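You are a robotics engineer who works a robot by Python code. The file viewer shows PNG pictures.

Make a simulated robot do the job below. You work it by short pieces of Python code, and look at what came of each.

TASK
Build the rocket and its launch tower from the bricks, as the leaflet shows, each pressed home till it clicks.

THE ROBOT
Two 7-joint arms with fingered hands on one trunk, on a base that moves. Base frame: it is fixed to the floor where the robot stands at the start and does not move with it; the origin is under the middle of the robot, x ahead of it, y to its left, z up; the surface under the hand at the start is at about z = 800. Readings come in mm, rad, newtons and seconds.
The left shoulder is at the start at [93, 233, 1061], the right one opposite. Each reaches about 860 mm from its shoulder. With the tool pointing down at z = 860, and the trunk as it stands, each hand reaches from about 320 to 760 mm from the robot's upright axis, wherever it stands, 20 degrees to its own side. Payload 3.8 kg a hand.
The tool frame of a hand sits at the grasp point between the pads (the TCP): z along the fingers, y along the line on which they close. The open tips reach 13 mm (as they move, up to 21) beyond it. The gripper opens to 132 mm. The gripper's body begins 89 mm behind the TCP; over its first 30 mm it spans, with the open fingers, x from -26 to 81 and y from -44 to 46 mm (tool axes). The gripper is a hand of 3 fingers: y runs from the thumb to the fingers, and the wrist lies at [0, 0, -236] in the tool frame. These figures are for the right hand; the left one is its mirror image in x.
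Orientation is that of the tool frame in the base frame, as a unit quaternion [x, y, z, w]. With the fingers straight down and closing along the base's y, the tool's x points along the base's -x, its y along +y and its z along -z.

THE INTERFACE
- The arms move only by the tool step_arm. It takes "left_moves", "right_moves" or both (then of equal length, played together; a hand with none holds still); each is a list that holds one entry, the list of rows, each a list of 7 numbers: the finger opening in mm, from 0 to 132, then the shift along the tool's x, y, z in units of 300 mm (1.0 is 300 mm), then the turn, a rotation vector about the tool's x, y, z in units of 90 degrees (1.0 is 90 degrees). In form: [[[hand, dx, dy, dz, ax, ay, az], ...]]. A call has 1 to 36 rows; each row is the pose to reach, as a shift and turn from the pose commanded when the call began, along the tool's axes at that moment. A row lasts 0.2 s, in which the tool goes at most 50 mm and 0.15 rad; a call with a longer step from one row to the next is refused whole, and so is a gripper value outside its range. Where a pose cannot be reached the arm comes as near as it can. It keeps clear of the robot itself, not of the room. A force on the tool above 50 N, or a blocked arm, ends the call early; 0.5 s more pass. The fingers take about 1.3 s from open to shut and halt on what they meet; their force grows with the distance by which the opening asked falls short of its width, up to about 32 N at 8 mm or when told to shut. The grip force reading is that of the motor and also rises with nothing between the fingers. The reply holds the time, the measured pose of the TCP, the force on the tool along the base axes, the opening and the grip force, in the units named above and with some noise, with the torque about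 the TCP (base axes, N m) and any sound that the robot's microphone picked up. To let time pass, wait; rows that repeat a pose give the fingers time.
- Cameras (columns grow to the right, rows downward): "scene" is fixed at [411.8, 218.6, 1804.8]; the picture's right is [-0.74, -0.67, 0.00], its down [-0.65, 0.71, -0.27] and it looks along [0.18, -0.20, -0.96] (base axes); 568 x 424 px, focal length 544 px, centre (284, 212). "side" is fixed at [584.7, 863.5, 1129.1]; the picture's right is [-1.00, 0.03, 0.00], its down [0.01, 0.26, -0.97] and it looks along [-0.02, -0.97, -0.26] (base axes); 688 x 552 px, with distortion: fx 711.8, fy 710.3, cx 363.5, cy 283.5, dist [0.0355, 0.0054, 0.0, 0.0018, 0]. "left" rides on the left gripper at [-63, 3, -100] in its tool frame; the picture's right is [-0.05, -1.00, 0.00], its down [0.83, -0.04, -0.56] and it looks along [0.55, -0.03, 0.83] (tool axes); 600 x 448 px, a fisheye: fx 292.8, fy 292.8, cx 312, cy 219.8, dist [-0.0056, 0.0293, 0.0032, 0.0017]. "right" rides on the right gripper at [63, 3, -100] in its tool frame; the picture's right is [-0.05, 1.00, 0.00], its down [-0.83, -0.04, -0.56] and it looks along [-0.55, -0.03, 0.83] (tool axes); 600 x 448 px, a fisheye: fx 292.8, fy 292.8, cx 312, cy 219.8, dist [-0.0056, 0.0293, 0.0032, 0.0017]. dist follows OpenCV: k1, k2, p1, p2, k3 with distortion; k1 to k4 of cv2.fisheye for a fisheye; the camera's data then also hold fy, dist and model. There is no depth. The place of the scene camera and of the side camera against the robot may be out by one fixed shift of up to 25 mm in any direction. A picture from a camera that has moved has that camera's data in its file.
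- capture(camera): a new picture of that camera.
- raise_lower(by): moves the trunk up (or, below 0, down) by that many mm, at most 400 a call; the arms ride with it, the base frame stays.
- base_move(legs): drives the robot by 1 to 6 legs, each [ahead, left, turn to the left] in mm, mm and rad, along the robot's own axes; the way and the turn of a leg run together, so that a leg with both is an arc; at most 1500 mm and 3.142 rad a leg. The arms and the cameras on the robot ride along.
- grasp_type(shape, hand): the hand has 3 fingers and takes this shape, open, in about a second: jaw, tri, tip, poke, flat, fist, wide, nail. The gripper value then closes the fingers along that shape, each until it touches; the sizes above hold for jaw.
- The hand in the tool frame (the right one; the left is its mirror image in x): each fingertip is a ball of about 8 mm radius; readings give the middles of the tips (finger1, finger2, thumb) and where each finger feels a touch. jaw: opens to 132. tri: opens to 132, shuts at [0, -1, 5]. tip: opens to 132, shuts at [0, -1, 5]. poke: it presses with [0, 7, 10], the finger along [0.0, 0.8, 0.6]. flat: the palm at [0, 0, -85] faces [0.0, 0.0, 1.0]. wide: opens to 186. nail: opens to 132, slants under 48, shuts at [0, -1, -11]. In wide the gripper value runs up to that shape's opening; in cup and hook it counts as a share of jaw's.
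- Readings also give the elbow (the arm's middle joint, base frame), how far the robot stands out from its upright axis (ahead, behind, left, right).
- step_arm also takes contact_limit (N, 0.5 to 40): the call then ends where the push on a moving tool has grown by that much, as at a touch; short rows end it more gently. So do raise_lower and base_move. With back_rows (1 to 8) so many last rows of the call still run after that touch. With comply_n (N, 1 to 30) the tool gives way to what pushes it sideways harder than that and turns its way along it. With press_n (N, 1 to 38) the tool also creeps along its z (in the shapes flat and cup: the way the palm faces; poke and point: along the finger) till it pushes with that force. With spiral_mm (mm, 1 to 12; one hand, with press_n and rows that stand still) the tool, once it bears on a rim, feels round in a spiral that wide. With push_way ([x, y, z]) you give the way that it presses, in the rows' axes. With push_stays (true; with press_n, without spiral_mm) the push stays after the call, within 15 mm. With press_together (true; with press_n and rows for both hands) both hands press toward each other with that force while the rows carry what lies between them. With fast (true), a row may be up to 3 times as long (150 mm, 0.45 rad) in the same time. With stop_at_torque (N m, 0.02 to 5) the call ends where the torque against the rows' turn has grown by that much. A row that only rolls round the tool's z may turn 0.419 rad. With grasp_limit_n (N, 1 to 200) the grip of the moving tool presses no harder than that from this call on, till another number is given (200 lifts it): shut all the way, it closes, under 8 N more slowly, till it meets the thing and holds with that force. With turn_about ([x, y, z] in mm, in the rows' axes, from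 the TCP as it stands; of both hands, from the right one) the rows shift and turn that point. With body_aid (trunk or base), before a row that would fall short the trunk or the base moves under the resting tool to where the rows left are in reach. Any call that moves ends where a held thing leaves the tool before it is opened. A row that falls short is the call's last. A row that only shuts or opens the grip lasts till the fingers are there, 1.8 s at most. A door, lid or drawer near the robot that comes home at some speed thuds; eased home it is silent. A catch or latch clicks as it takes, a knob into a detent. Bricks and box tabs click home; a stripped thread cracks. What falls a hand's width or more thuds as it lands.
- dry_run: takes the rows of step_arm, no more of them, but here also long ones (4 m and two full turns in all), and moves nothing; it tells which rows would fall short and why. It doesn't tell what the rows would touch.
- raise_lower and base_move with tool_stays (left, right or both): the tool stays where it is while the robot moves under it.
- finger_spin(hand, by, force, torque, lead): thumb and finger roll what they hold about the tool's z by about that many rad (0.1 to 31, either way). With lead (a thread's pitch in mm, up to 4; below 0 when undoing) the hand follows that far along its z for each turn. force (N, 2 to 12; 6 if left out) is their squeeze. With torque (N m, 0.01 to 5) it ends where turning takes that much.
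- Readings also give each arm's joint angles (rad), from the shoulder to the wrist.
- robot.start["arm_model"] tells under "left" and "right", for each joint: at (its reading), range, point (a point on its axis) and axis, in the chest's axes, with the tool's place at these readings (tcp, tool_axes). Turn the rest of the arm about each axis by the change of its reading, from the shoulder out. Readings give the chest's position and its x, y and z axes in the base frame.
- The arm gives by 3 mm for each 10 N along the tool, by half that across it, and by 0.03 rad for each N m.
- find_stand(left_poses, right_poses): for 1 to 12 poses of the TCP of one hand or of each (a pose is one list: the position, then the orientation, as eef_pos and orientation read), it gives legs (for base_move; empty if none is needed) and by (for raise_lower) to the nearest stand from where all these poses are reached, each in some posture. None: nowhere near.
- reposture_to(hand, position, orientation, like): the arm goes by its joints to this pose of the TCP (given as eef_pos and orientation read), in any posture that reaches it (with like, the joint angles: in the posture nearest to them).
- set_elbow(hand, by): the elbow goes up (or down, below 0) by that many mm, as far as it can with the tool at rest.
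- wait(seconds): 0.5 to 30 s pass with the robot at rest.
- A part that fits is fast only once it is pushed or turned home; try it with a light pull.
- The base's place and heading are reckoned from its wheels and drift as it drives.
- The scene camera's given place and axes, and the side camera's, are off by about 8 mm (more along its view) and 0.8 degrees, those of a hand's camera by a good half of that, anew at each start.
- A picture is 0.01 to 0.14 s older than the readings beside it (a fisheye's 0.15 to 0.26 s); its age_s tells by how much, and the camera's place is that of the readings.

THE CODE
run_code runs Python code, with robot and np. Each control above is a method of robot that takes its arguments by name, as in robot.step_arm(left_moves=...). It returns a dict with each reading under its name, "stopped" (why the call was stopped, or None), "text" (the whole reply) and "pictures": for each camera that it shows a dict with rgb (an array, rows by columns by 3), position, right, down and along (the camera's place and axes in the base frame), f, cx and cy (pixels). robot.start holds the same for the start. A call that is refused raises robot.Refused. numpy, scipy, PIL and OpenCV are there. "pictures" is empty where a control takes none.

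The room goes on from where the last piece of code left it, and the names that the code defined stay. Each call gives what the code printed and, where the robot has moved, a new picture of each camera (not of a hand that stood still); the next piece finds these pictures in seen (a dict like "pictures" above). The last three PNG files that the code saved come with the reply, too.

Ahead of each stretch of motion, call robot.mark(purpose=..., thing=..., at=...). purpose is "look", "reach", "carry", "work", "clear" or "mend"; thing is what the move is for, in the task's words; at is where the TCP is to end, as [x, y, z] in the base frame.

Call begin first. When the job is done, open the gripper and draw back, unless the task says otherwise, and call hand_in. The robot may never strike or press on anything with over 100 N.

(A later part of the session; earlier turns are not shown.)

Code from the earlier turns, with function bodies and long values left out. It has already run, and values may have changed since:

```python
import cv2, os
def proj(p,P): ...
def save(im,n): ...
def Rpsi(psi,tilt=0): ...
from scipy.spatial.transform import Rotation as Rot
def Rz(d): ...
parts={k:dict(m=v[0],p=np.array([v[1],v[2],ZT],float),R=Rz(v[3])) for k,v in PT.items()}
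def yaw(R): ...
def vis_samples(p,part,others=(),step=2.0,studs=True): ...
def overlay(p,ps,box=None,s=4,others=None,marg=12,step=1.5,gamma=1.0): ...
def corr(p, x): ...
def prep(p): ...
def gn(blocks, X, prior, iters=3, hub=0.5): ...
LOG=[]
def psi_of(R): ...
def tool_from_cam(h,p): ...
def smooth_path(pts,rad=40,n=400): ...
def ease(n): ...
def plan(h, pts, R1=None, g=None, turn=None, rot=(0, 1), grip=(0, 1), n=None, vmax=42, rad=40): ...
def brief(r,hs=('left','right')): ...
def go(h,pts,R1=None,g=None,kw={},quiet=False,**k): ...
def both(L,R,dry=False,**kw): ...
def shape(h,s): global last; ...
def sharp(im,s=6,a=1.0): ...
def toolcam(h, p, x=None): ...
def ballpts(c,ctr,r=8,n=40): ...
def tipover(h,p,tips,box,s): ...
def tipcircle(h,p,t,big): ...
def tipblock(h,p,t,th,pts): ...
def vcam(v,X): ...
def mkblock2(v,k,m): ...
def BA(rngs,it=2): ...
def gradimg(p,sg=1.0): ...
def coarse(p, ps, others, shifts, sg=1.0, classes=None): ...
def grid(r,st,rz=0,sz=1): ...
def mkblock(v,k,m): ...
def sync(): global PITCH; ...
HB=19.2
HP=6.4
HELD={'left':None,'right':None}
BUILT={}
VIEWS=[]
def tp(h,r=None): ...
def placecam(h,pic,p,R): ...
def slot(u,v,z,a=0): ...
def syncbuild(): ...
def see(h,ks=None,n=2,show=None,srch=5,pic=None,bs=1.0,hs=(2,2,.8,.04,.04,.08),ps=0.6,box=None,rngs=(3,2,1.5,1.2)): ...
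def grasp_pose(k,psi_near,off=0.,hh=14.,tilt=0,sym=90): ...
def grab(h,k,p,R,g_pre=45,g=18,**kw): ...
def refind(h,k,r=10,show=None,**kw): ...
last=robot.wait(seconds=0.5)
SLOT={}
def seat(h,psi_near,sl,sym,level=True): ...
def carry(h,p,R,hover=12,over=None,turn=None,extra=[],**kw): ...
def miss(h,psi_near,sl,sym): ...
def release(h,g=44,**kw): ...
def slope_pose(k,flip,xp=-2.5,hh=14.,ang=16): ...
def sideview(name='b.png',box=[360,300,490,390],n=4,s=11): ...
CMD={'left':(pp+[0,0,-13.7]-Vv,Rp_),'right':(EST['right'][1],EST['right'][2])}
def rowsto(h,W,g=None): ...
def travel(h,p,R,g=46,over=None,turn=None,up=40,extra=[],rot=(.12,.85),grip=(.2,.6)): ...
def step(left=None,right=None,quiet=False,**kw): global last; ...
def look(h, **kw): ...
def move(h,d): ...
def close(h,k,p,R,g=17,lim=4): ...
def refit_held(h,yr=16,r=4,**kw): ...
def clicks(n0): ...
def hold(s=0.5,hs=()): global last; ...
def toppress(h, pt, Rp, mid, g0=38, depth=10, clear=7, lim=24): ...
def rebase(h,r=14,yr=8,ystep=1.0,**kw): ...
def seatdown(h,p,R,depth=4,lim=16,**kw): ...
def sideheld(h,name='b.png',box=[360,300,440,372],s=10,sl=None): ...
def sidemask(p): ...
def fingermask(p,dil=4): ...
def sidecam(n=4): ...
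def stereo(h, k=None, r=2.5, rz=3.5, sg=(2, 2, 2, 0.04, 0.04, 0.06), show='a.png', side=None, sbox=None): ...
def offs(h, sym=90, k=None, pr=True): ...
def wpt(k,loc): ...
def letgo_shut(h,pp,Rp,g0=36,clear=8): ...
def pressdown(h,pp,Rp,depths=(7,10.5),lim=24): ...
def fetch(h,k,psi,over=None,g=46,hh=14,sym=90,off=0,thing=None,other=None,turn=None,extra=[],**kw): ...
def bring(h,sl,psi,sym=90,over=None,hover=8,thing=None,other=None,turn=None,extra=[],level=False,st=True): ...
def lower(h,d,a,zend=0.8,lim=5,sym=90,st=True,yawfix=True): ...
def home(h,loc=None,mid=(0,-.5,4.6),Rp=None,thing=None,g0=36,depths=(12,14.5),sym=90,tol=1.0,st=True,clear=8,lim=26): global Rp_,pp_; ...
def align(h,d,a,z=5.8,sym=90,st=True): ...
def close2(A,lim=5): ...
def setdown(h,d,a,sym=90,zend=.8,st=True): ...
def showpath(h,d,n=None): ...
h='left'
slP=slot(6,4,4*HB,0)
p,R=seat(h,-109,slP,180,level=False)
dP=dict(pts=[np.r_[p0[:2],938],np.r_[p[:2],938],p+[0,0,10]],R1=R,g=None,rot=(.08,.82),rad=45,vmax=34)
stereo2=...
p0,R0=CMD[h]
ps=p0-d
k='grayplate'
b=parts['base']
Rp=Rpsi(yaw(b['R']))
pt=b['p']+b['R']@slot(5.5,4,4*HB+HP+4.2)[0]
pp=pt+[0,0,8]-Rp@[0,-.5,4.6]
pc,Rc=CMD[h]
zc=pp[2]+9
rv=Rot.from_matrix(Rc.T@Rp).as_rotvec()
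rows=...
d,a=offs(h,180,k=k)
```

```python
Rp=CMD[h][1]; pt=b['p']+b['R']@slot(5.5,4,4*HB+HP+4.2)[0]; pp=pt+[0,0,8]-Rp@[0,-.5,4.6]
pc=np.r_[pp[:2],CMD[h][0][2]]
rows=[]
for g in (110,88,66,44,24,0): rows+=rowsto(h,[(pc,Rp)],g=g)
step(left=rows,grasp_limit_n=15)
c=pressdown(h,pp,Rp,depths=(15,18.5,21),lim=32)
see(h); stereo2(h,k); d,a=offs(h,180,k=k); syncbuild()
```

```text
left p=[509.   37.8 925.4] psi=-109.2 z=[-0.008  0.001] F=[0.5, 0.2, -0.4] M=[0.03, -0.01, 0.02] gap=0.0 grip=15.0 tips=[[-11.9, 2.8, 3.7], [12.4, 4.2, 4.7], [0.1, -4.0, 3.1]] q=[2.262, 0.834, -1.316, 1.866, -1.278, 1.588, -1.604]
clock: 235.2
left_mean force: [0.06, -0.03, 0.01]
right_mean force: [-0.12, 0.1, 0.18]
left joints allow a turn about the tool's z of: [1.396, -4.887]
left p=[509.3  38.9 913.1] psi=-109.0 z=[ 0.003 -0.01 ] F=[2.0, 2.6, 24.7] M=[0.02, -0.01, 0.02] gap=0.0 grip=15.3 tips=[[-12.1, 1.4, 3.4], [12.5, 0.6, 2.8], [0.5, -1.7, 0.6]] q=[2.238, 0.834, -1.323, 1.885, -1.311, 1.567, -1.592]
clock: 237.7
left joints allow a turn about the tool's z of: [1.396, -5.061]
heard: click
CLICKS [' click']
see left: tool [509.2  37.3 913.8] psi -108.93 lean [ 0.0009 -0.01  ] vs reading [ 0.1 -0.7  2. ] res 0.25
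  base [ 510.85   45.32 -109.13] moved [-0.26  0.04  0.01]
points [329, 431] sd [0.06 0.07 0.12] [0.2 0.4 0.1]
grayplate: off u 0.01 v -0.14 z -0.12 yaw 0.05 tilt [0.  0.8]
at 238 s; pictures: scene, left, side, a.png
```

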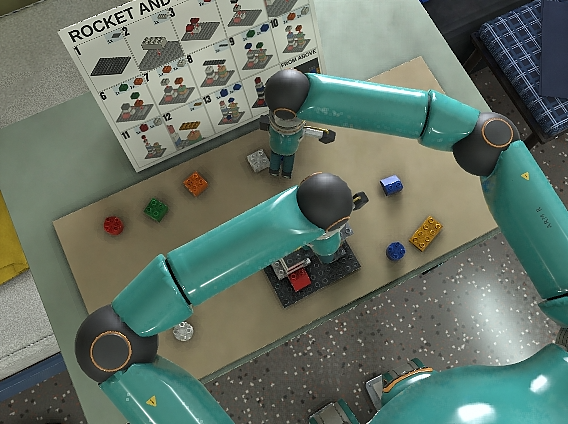

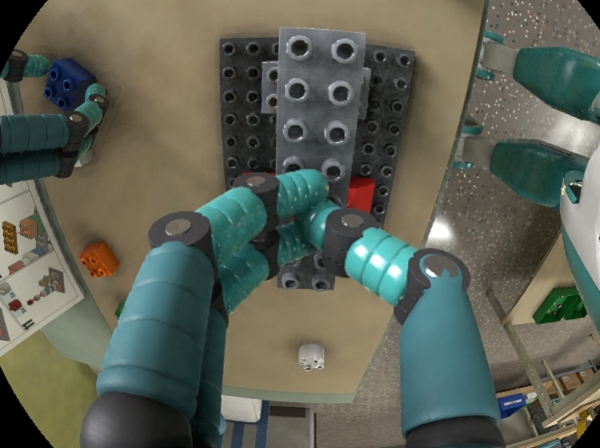

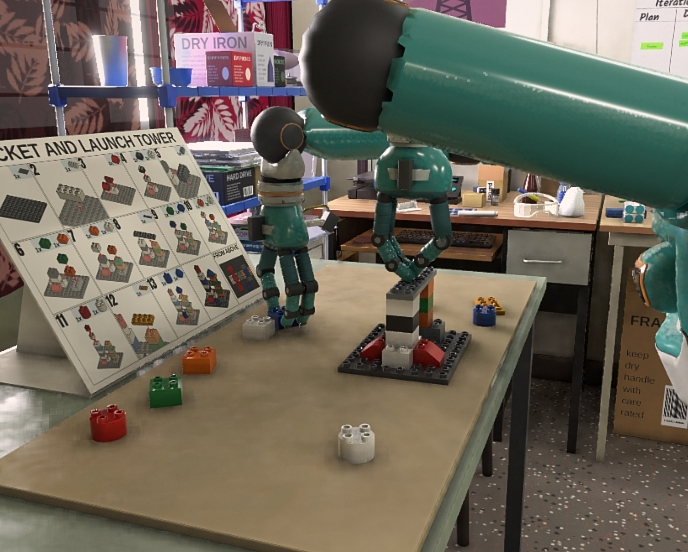

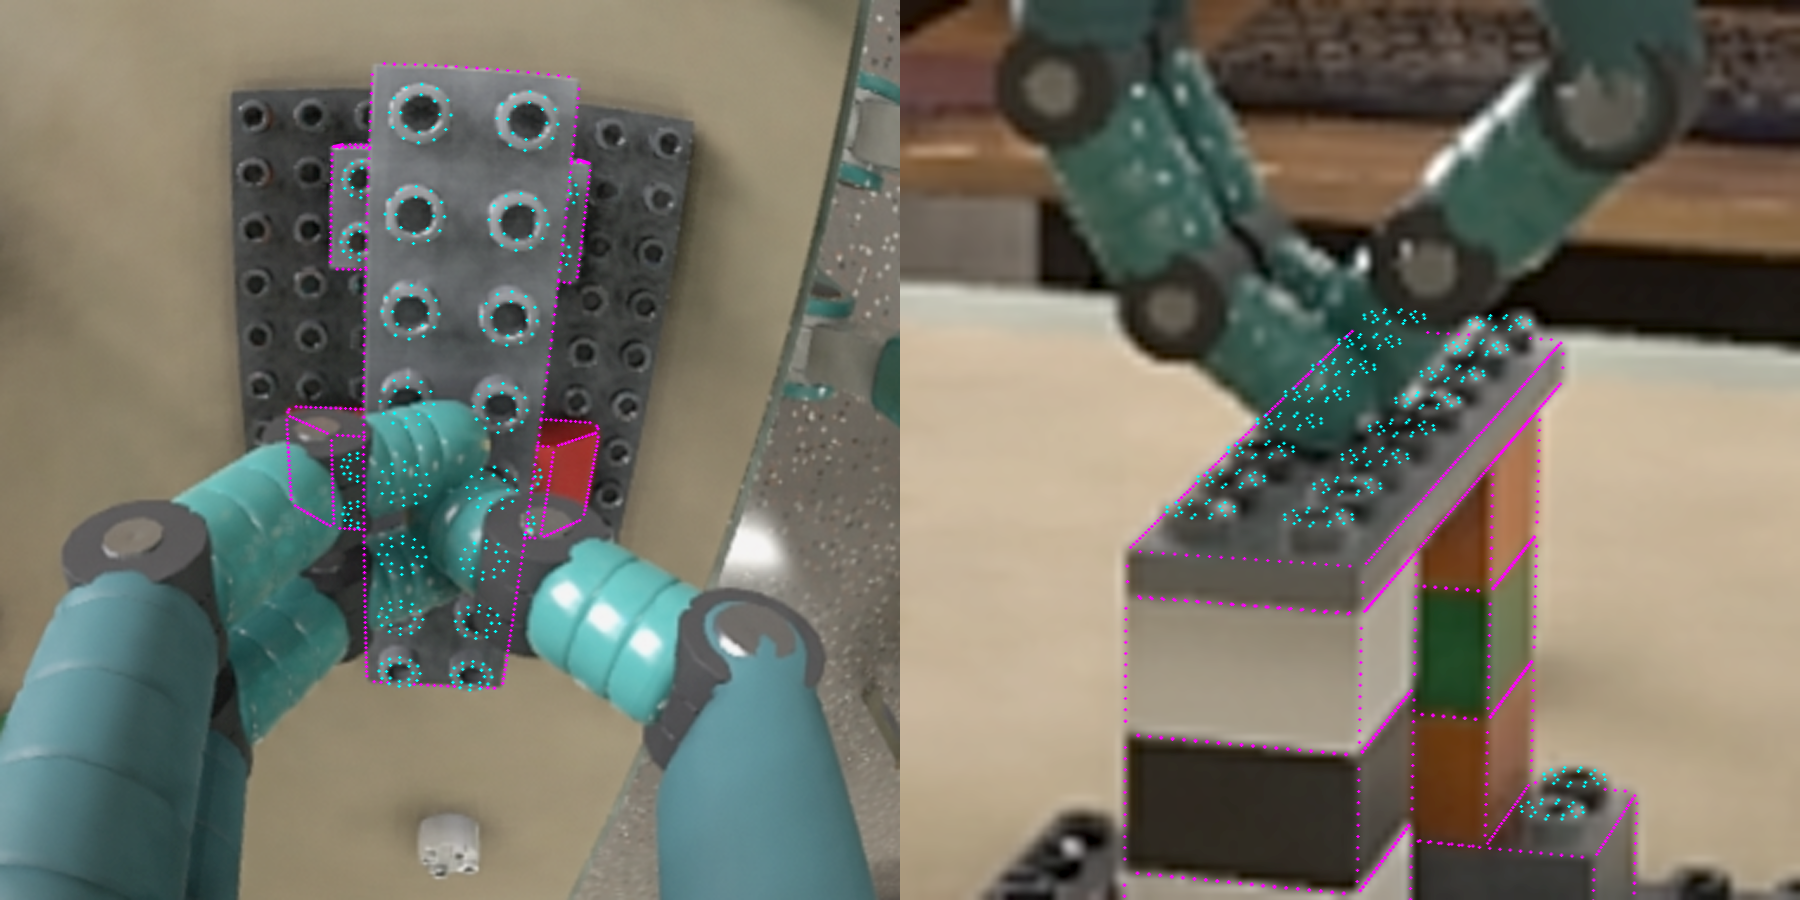

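```python
print([l for l in LOG[-1]['text'].splitlines() if 'heard' in l])
pL,RL=fetch('left','greenA',-80,over=950,hh=12.5,thing='green 2x2 brick',box=[200,100,440,300],bs=.2)
look('right',show='b.png',bs=.2,box=[200,100,440,300]); pR,RR=grasp_pose('blue',35,hh=13); print(np.round(pR-CMD['right'][0],1))
sideview('c.png',box=[370,250,470,340],s=8);
```

```text
['heard: click']
left p=[774.7 172.4 828.6] psi=-78.0 z=[ 0.01 -0.  ] F=[0.4, 0.4, 0.1] M=[-0.01, -0.01, -0.02] gap=44.0 grip=0.0 tips=[[-11.8, 31.2, 5.4], [12.4, 30.8, 4.6], [0.7, -32.5, 4.9]] q=[2.012, 1.012, -1.429, 1.211, -1.44, 1.496, -1.96]
clock: 240.8
left joints allow a turn about the tool's z of: [1.047, -5.061]
see left: tool [775.4 171.6 830.8] psi -78.00 lean [ 0.007  -0.0005] vs reading [ 0.5 -0.5  2.8] res 0.27
  vs commanded [0.4 0.1 2.8] [-0.03 -0.4   0.07]
grasp correction [-0.6 -0.3 -2.8] -0.1
see right: tool [673.6 -74.6 829.9] psi 32.09 lean [ 0.0065 -0.0014] vs reading [-0.2 -0.4  1. ] res 0.25
  vs commanded [0.  0.4 0.2] [-0.01  0.02  0.02]
[-0.7  1.7 -1.4]
at 241 s; pictures: scene, left, side, a.png, b.png, c.png
```

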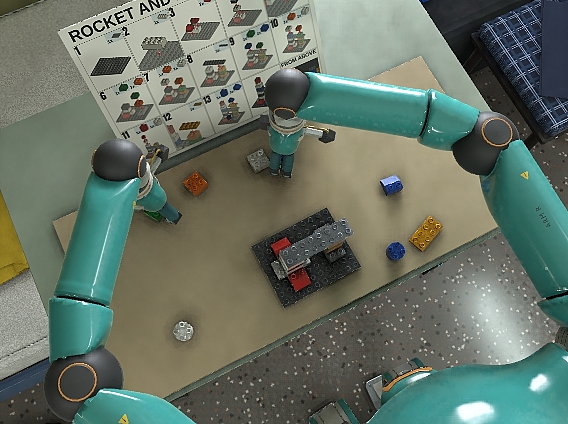

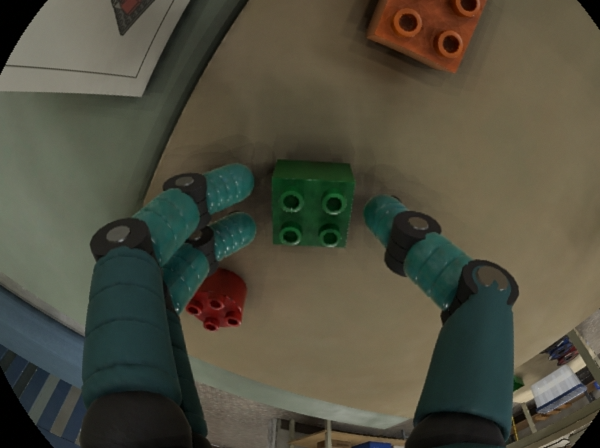

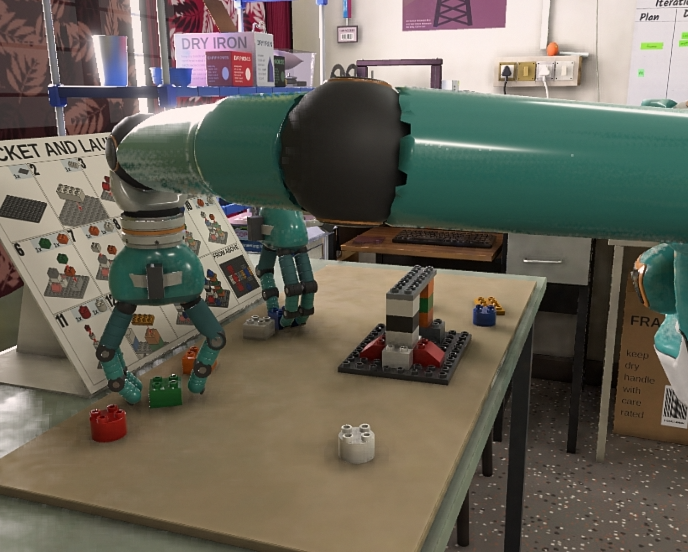

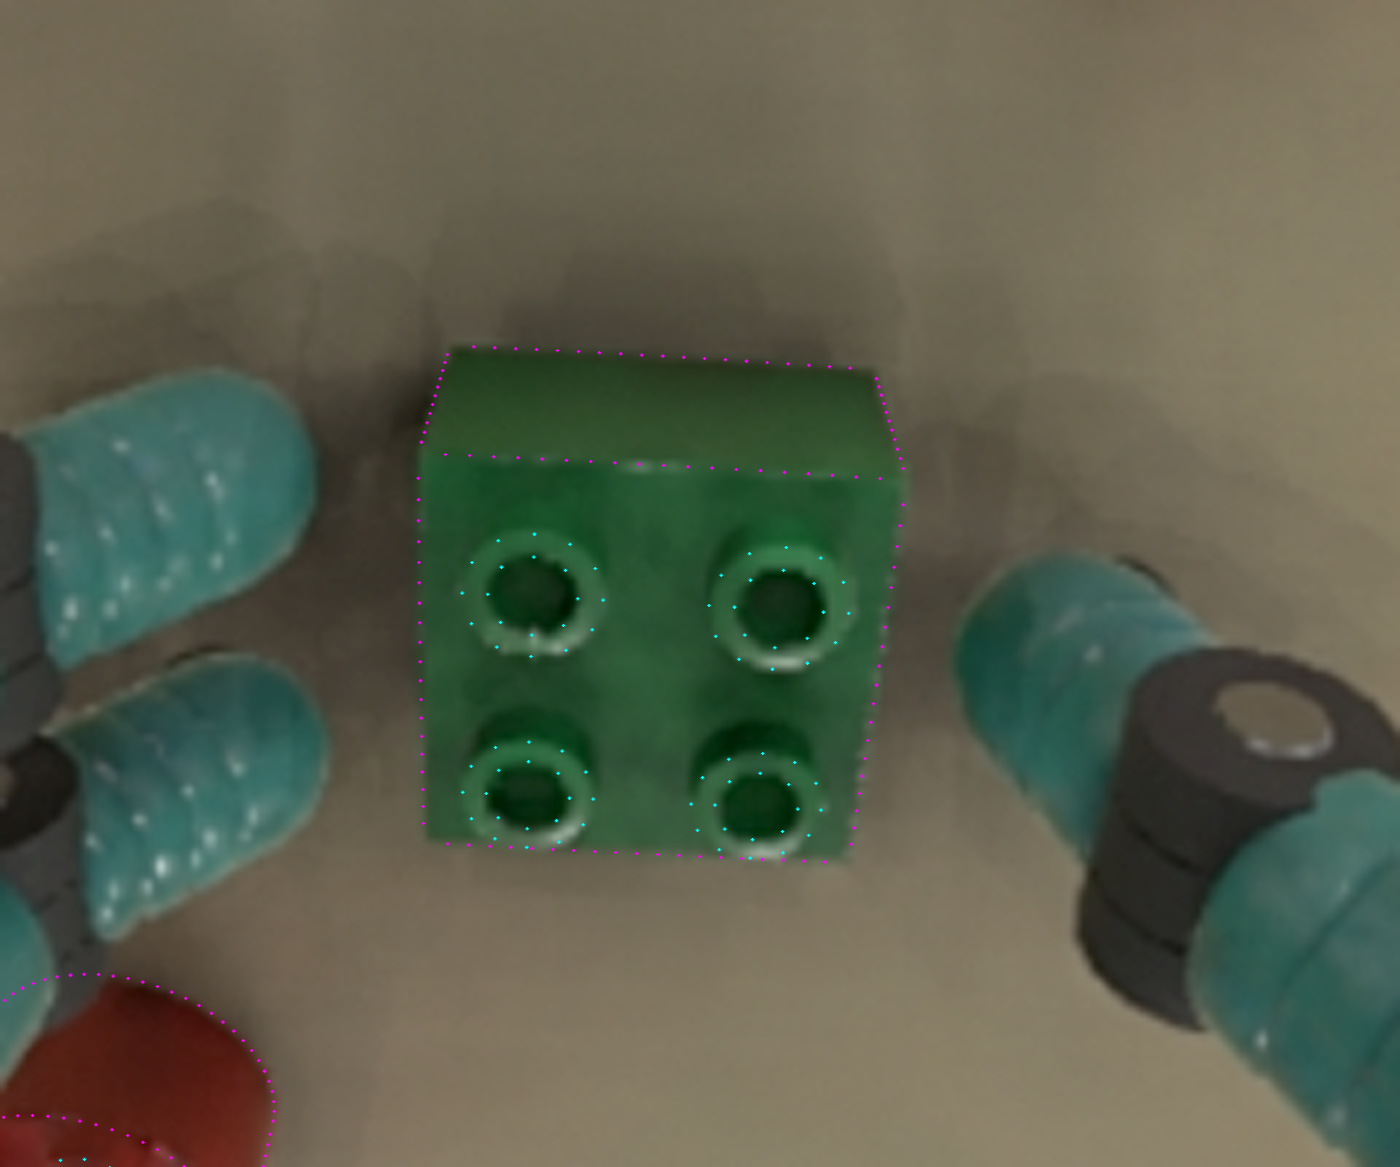

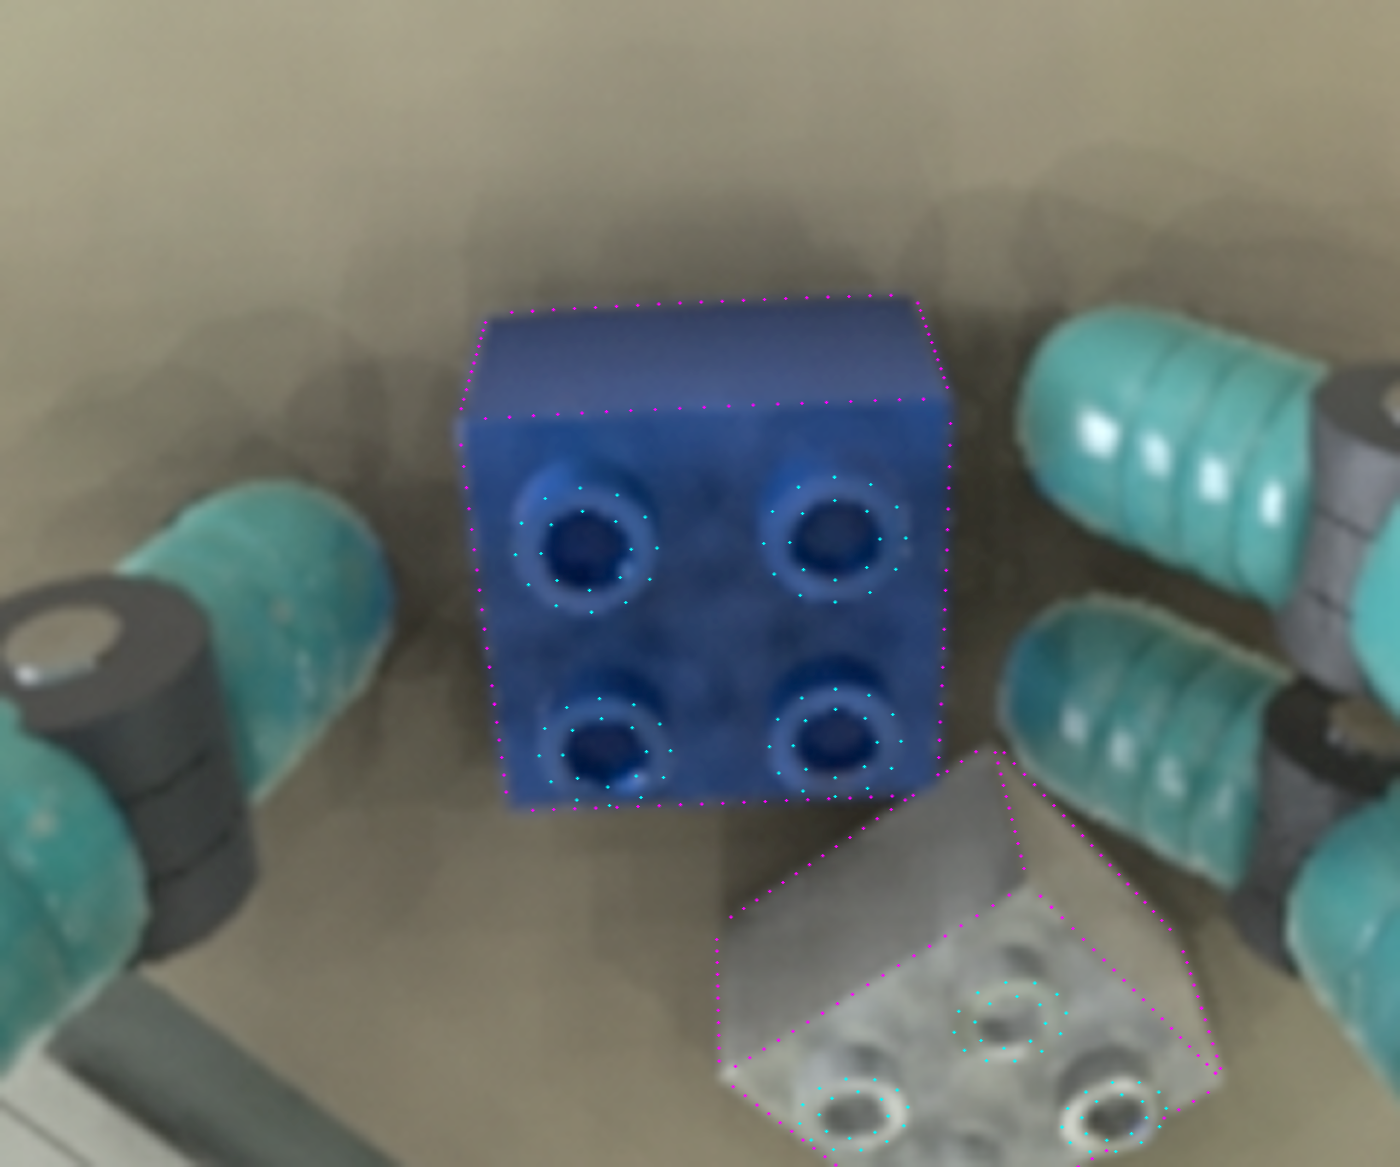

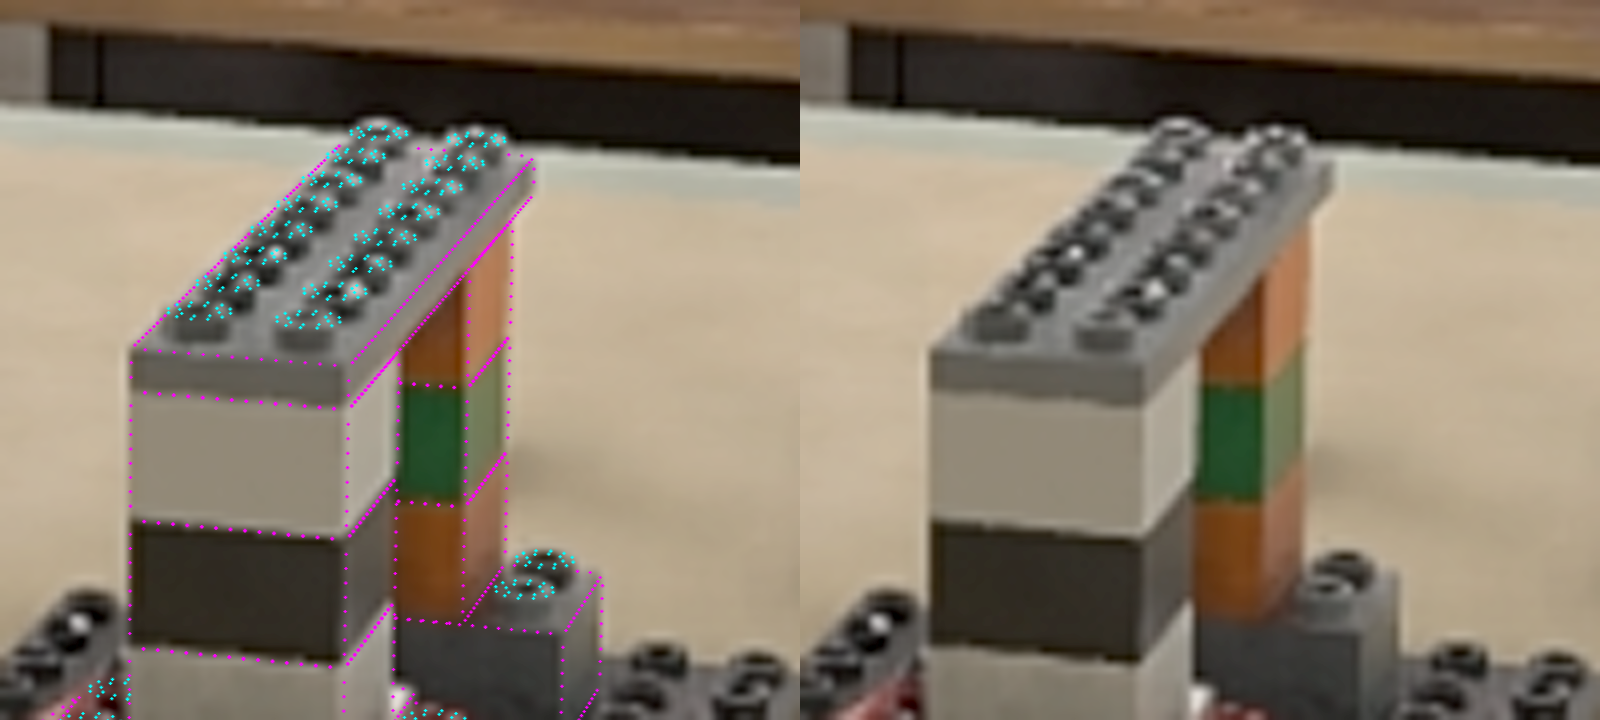

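```python
close2({'left':('greenA',pL,RL,17),'right':('blue',pR,RR,17)})
see('right',bs=.2); see('left',bs=.2)
assert np.linalg.norm(HELD['left'][1][:2])<2.5 and last['left_finger_gap']>24
p,R=seat('left',-109,slot(8,4,4*HB+HP),90,level=True)
t=robot.dry_run(left_moves=[plan('left',**travel('left',p+[0,0,8],R,g=17,over=952))])['text']; print(t)
if 'every row' in t: d,a=bring('left',slot(8,4,4*HB+HP),-109,over=952,thing='green 2x2 brick',level=True)
```

```text
left p=[775.  171.8 826.9] psi=-78.0 z=[-0.003 -0.   ] F=[-0.1, -0.3, 0.1] M=[-0.01, -0.01, -0.04] gap=28.2 grip=5.4 tips=[[-12.3, 23.5, 4.6], [12.4, 22.2, 5.2], [-1.1, -22.1, 4.3]] q=[2.007, 1.005, -1.428, 1.199, -1.433, 1.499, -1.967]
right p=[672.3 -72.5 828.3] psi=32.6 z=[-0.004 -0.001] F=[-0.7, -0.6, 0.1] M=[0.03, -0.01, 0.01] gap=28.5 grip=5.0 tips=[[11.8, 20.8, 4.7], [-11.1, 22.0, 4.3], [0.0, -23.3, 4.0]] q=[2.035, 0.602, -1.285, 1.068, 1.578, -1.599, -1.56]
clock: 242.5
left_touch: [[-12.4, 17.7, 5.2], [12.4, 16.3, 5.3], [-0.2, -15.3, 4.2]]
right_touch: [[12.1, 16.1, 4.8], [-11.9, 16.2, 4.4], [-0.2, -16.0, 3.6]]
left joints allow a turn about the tool's z of: [1.047, -5.061]
right joints allow a turn about the tool's z of: [4.538, -1.396]
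see right: tool [672.6 -73.7 829. ] psi 32.56 lean [-0.0056 -0.0002] vs reading [ 1.2 -1.1  0.6] res 0.24
  held blue at [-1.16  0.23 17.87] change [-1.14  0.64 -0.13] [ 0.03 -0.06 -0.21] sd [0.27 0.17 0.45] [1.02 0.59 0.67] up-in-world [0.005 0.   ]
see left: tool [774.2 171.4 827.9] psi -77.99 lean [-0.004   0.0001] vs reading [ 0.5 -0.3  2.1] res 0.28
  held greenA at [-0.06  0.45 17.34] change [-0.03  1.07 -0.15] [ 0.98 -0.16  0.64] sd [0.29 0.14 0.43] [0.9  0.6  0.61] up-in-world [0.02  0.006]
every row is in reach
left fingertips at the last pose, as now bent (base frame): [[512.0, -17.0, 918.0], [520.0, 5.0, 918.0], [473.0, 8.0, 919.0]]
left p=[492.8   2.  922.2] psi=-108.8 z=[-0.     0.007] F=[-1.2, -0.1, -0.9] M=[-0.01, -0.03, -0.01] gap=28.2 grip=4.9 tips=[[-12.3, 23.5, 4.6], [12.4, 22.2, 5.2], [-1.1, -22.1, 4.3]] q=[2.285, 0.709, -1.323, 1.778, -1.288, 1.592, -1.557]
clock: 245.5
left_touch: [[-11.9, 17.5, 5.0], [12.0, 17.6, 4.7], [0.1, -14.6, 3.9]]
right_touch: [[12.5, 15.2, 4.7], [-11.9, 15.1, 4.7], [0.5, -15.5, 4.2]]
left joints allow a turn about the tool's z of: [1.396, -4.887]
see left: tool [492.7   1.1 924.4] psi -108.70 lean [-0.0028  0.0075] vs reading [-0.4  0.4  2.3] res 0.27
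  base [ 510.5    45.59 -109.14] moved [-0.35  0.27 -0.  ]
  held greenA at [-0.47  0.29 17.29] change [-0.34 -0.19 -0.05] [-0.09 -0.38 -0.3 ] sd [0.25 0.13 0.4 ] [0.83 0.54 0.59] up-in-world [ 0.02  -0.004]
  vs commanded [-2.1  0.7 -1. ] [ 0.43  0.16 -0.21]
  stereo: in hand [-0.74  0.27 16.59] points [162, 150] sd [0.1  0.13 0.15] [0.5 0.6 0.5]
greenA: off u 0.70 v -2.05 z 7.71 yaw 0.30 tilt [0.1 1.3]
at 246 s; pictures: scene, right, left, side, a.png
```

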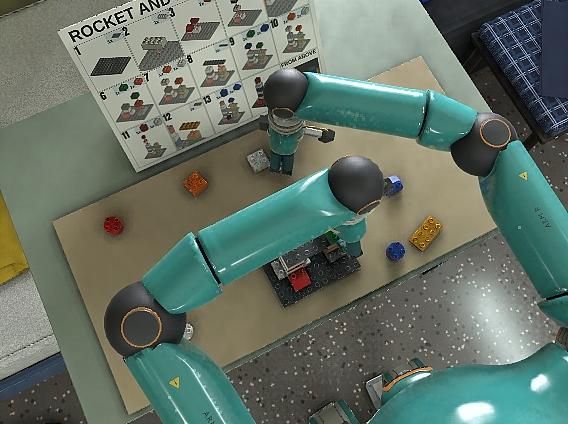

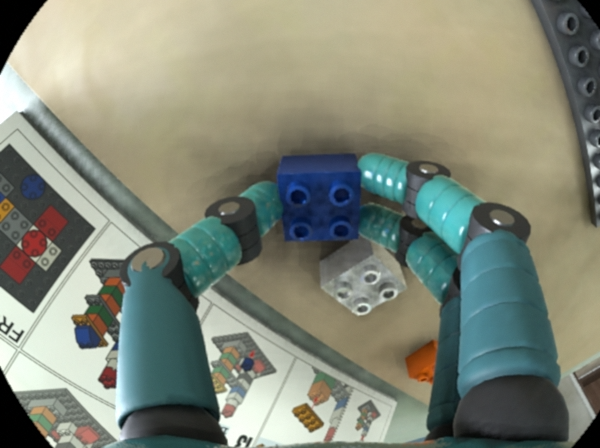

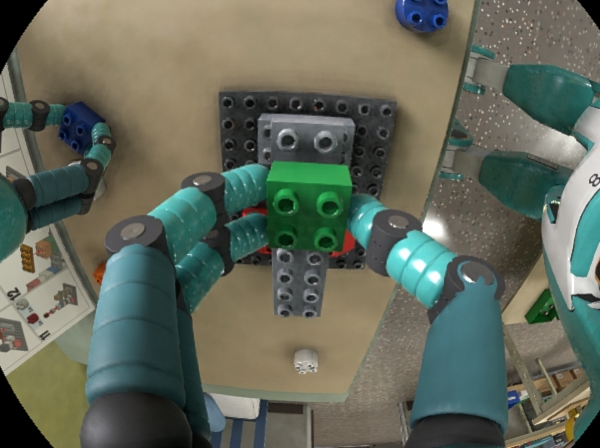

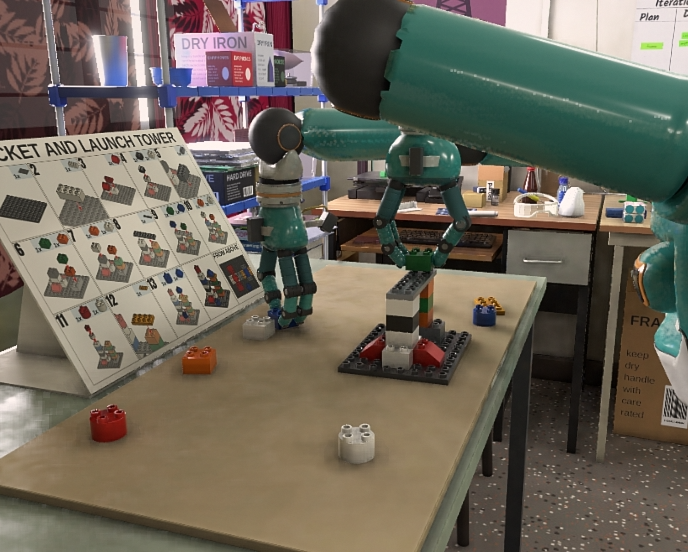

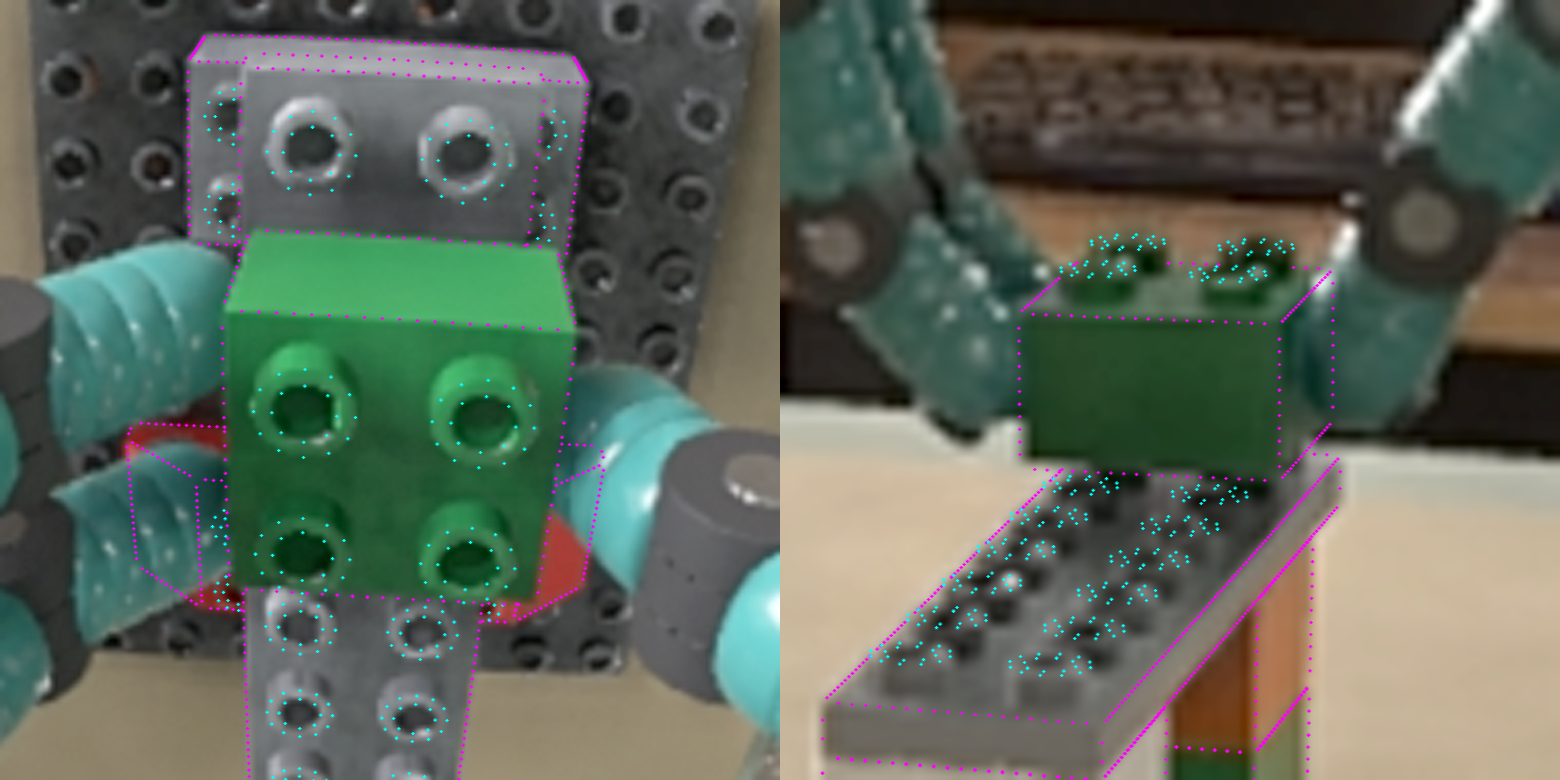

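```python
d,a=setdown('left',d,a)
if np.linalg.norm(d[:2])<.75 and abs(a)<1.5: home('left',thing='green 2x2 brick')
```

```text
left p=[495.5   1.4 920.2] psi=-108.8 z=[-0.003  0.008] F=[0.3, 0.6, -0.3] M=[0.0, 0.0, 0.0] gap=28.2 grip=5.0 tips=[[-12.3, 23.5, 4.6], [12.4, 22.2, 5.2], [-1.1, -22.1, 4.3]] q=[2.279, 0.71, -1.325, 1.773, -1.293, 1.592, -1.567]
clock: 247.3
left_mean force: [0.02, -0.05, 0.16]
left_touch: [[-11.9, 16.7, 4.6], [11.9, 16.2, 4.7], [-0.3, -14.9, 4.1]]
right_mean force: [-0.36, 0.37, -0.12]
right_touch: [[12.5, 15.5, 5.1], [-12.0, 16.1, 4.8], [0.0, -16.2, 4.9]]
see left: tool [495.6   1.2 922.5] psi -108.70 lean [-0.0021  0.0064] vs reading [0.2 0.1 2.7] res 0.26
  base [ 510.42   45.69 -109.12] moved [-0.08  0.1   0.02]
  held greenA at [-0.53  0.27 17.09] change [ 0.24 -0.02  0.5 ] [-0.09 -0.16  0.22] sd [0.25 0.14 0.41] [0.84 0.55 0.59] up-in-world [ 0.02  -0.005]
  vs commanded [0.7 0.1 0. ] [-0.07 -0.04  0.  ]
  stereo: in hand [-0.56  0.33 16.89] points [157, 157] sd [0.09 0.13 0.17] [0.5 0.6 0.5]
greenA: off u -0.44 v 0.81 z 5.50 yaw -0.07 tilt [0.1 1. ]
left p=[495.1   1.2 918.2] psi=-108.8 z=[-0.002  0.006] F=[0.3, 0.4, 2.3] M=[0.01, 0.0, 0.06] gap=28.2 grip=5.3 tips=[[-12.3, 23.5, 4.6], [12.4, 22.2, 5.2], [-1.1, -22.1, 4.3]] q=[2.274, 0.71, -1.326, 1.777, -1.299, 1.587, -1.564]
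clock: 248.8
left_touch: [[-11.4, 17.4, 4.5], [12.2, 16.8, 5.6], [-0.3, -14.8, 3.5]]
right_touch: [[12.0, 16.8, 5.0], [-11.9, 16.8, 5.1], [-0.2, -15.7, 4.0]]
left joints allow a turn about the tool's z of: [1.396, -4.887]
left p=[495.1   1.2 918.2] psi=-108.8 z=[-0.002  0.006] F=[-0.1, -0.2, 2.3] M=[-0.01, -0.01, -0.01] gap=28.2 grip=5.5 tips=[[-12.3, 23.5, 4.6], [12.4, 22.2, 5.2], [-1.1, -22.1, 4.3]] q=[2.274, 0.71, -1.326, 1.777, -1.299, 1.587, -1.564]
clock: 249.3
left_mean force: [0.48, -0.27, 2.43]
left_touch: [[-12.9, 16.9, 5.1], [12.2, 17.4, 5.1], [0.5, -15.2, 3.6]]
right_mean force: [-0.08, -0.05, -0.12]
right_touch: [[12.2, 17.5, 4.6], [-12.1, 16.4, 4.7], [0.0, -15.5, 3.8]]
see left: tool [495.4   1.1 919.5] psi -108.70 lean [-0.0018  0.0061] vs reading [-0.1  0.2  1.5] res 0.27
  base [ 510.86   45.63 -108.84] moved [ 0.44 -0.05  0.28]
  held greenA at [-0.49  0.33 16.82] change [ 0.17 -0.02 -0.06] [-0.09 -0.48 -0.15] sd [0.26 0.14 0.4 ] [0.84 0.55 0.59] up-in-world [0.016 0.001]
  stereo: in hand [-0.75  0.36 16.3 ] points [150, 157] sd [0.1  0.13 0.16] [0.5 0.6 0.5]
greenA: off u -0.01 v 0.03 z 3.11 yaw -0.09 tilt [-0.3  0.9]
left p=[4.964e+02 7.000e-01 9.422e+02] psi=-108.7 z=[ 0.004 -0.002] F=[1.0, -0.3, 0.4] M=[-0.04, -0.01, 0.0] gap=0.0 grip=15.1 tips=[[-12.4, 2.8, 4.5], [11.9, 4.0, 4.3], [-0.4, -6.3, 3.2]] q=[2.321, 0.719, -1.312, 1.752, -1.258, 1.611, -1.58]
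clock: 253.0
right_touch: [[12.1, 16.6, 4.5], [-12.2, 16.0, 5.4], [0.5, -16.5, 4.1]]
left joints allow a turn about the tool's z of: [1.396, -4.887]
see left: tool [4.963e+02 2.000e-01 9.442e+02] psi -108.67 lean [ 0.0035 -0.0014] vs reading [-0.2  0.2  2.2] res 0.26
  base [ 510.86   45.52 -108.76] moved [-0.   -0.12  0.09]
  vs commanded [ 0.4 -0.1  0.2] [-0.08 -0.2   0.03]
points [80, 183] sd [0.12 0.14 0.17] [0.6 0.7 0.5]
greenA: off u -0.12 v -0.03 z 3.32 yaw -0.26 tilt [-0.   0.8]
left p=[4.969e+02 2.000e-01 9.323e+02] psi=-108.6 z=[ 0.009 -0.009] F=[0.7, 1.8, 20.6] M=[0.01, -0.04, 0.03] gap=0.0 grip=15.1 tips=[[-12.4, 1.2, 2.8], [11.7, 0.9, 2.2], [-0.8, -1.7, 1.7]] q=[2.302, 0.719, -1.319, 1.772, -1.286, 1.59, -1.566]
clock: 255.0
right_touch: [[12.1, 16.1, 5.5], [-11.8, 16.4, 4.8], [0.0, -16.2, 4.3]]
left joints allow a turn about the tool's z of: [1.396, -4.887]
heard: click
CLICKS [' click']
see left: tool [ 4.963e+02 -4.000e-01  9.339e+02] psi -108.57 lean [ 0.0094 -0.0083] vs reading [-0.2  0.2  1.8] res 0.28
  base [ 510.97   45.46 -108.84] moved [ 0.11 -0.06 -0.09]
points [74, 143] sd [0.12 0.15 0.21] [0.6 0.7 0.5]
greenA: off u -0.07 v 0.04 z -0.02 yaw -0.09 tilt [ 0.1 -0.5]
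at 255 s; pictures: scene, left, side, a.png, b.png
```

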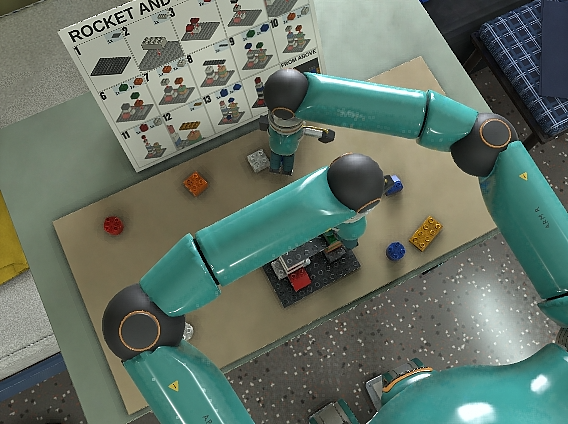

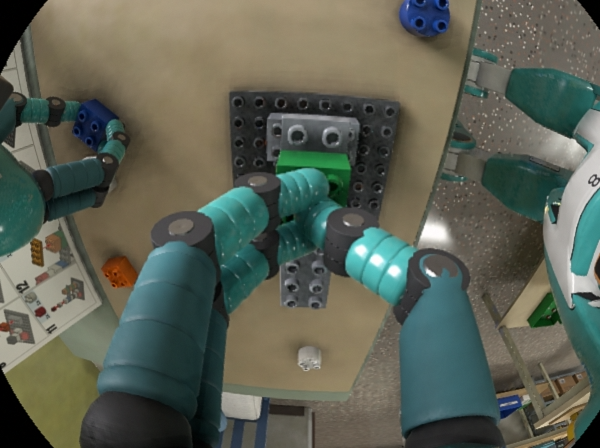

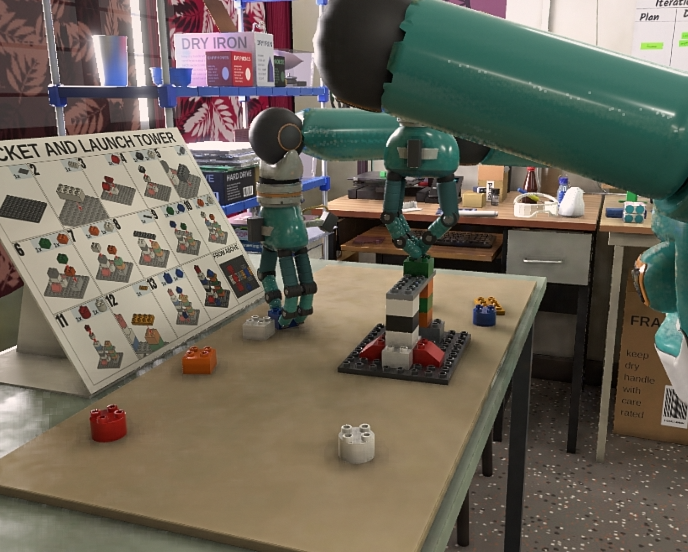

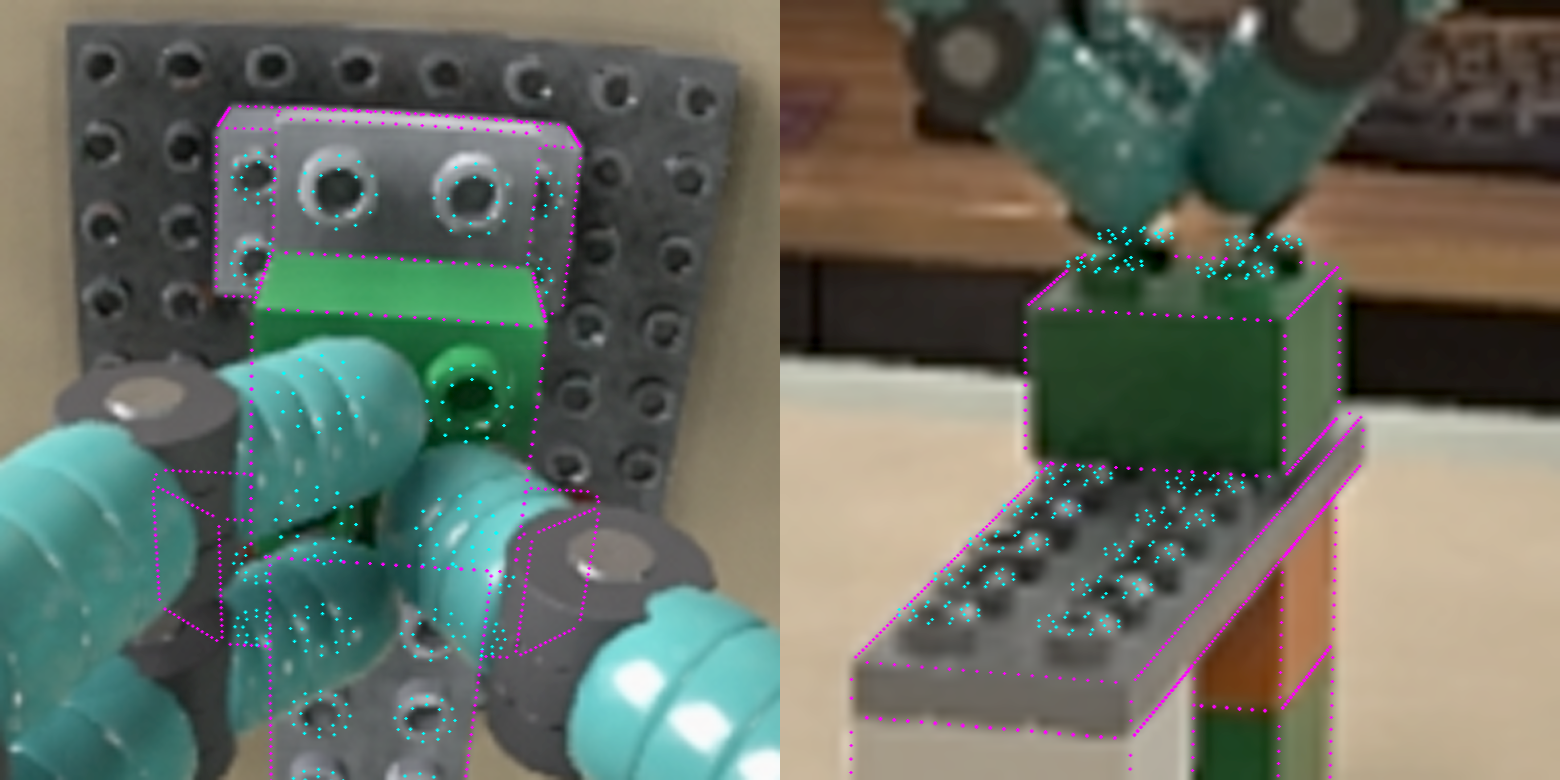

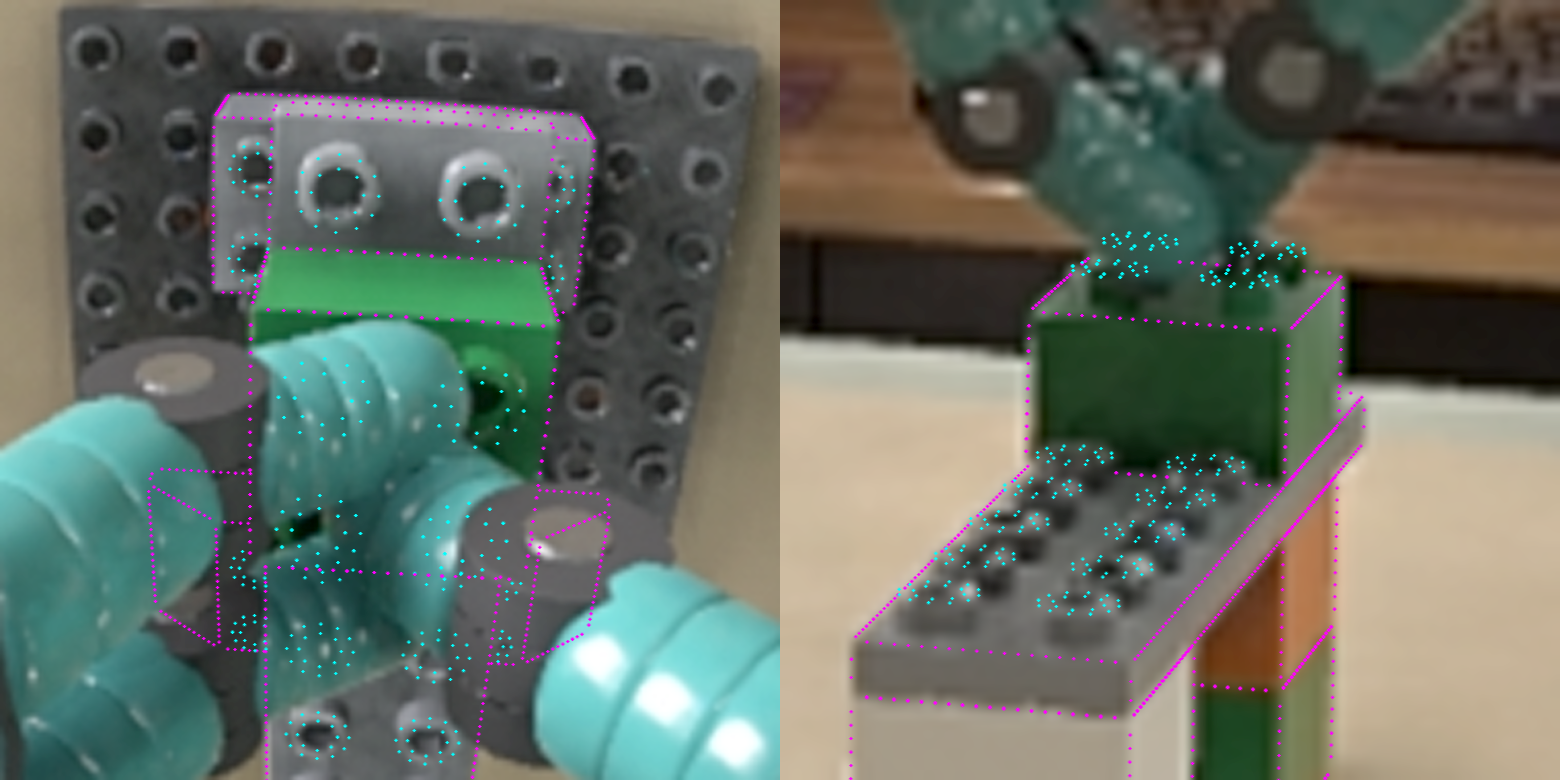

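```python
pL,RL=fetch('left','orangeA',-95,over=965,hh=12.5,thing='orange 2x2 brick',box=[200,100,440,300],bs=.2)
see('right',bs=.2)
p,R=seat('right',70,slot(3,4,4*HB+HP),90,level=True)
print(robot.dry_run(right_moves=[plan('right',**travel('right',p+[0,0,8],R,g=17,over=962))])['text']); showpath('right',travel('right',p+[0,0,8],R,g=17,over=962))
```

```text
left p=[756.6  84.6 826.1] psi=-92.9 z=[-0.006 -0.003] F=[0.1, 0.4, 0.3] M=[0.01, 0.01, 0.01] gap=46.1 grip=0.1 tips=[[-11.9, 31.3, 5.4], [12.6, 31.3, 5.2], [0.6, -32.2, 3.9]] q=[2.028, 0.782, -1.395, 1.052, -1.471, 1.524, -2.147]
clock: 257.9
right_touch: [[11.5, 16.4, 4.9], [-12.2, 15.9, 5.2], [-0.4, -16.7, 4.0]]
left joints allow a turn about the tool's z of: [0.873, -5.236]
see left: tool [757.   84.5 827.4] psi -92.93 lean [-0.0049 -0.0021] vs reading [-0.   0.3  2. ] res 0.28
  vs commanded [ 0.4 -0.3 -0.6] [-0.12  0.28  0.09]
grasp correction [-0.4 -0.   0.6] -0.3
see right: tool [672.4 -73.6 828.8] psi 32.58 lean [-0.0059 -0.0004] vs reading [ 1.  -1.   0.4] res 0.25
  held blue at [-0.93  0.65 18.19] change [0.24 0.32 0.33] [-0.42 -0.08  0.2 ] sd [0.28 0.18 0.46] [1.08 0.61 0.68] up-in-world [ 0.008 -0.007]
every row is in reach
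right fingertips at the last pose, as now bent (base frame): [[497.0, 70.0, 921.0], [504.0, 93.0, 921.0], [543.0, 67.0, 922.0]]
[672.9 -72.9 842.4] 17 33
[672.9 -72.9 873.6] 17 33
[672.9 -72.9 911.7] 17 39
[666.6 -66.7 948. ] 17 45
[642.1 -42.9 961.9] 17 50
[614.8 -16.3 962. ] 17 56
[587.5  10.3 962. ] 17 62
[560.2  36.9 962. ] 17 68
[533.3  63.1 957.4] 17 71
[521.7  74.3 936.7] 17 71
[521.6  74.5 926.3] 17 71
at 258 s; pictures: scene, left, side, a.png
```

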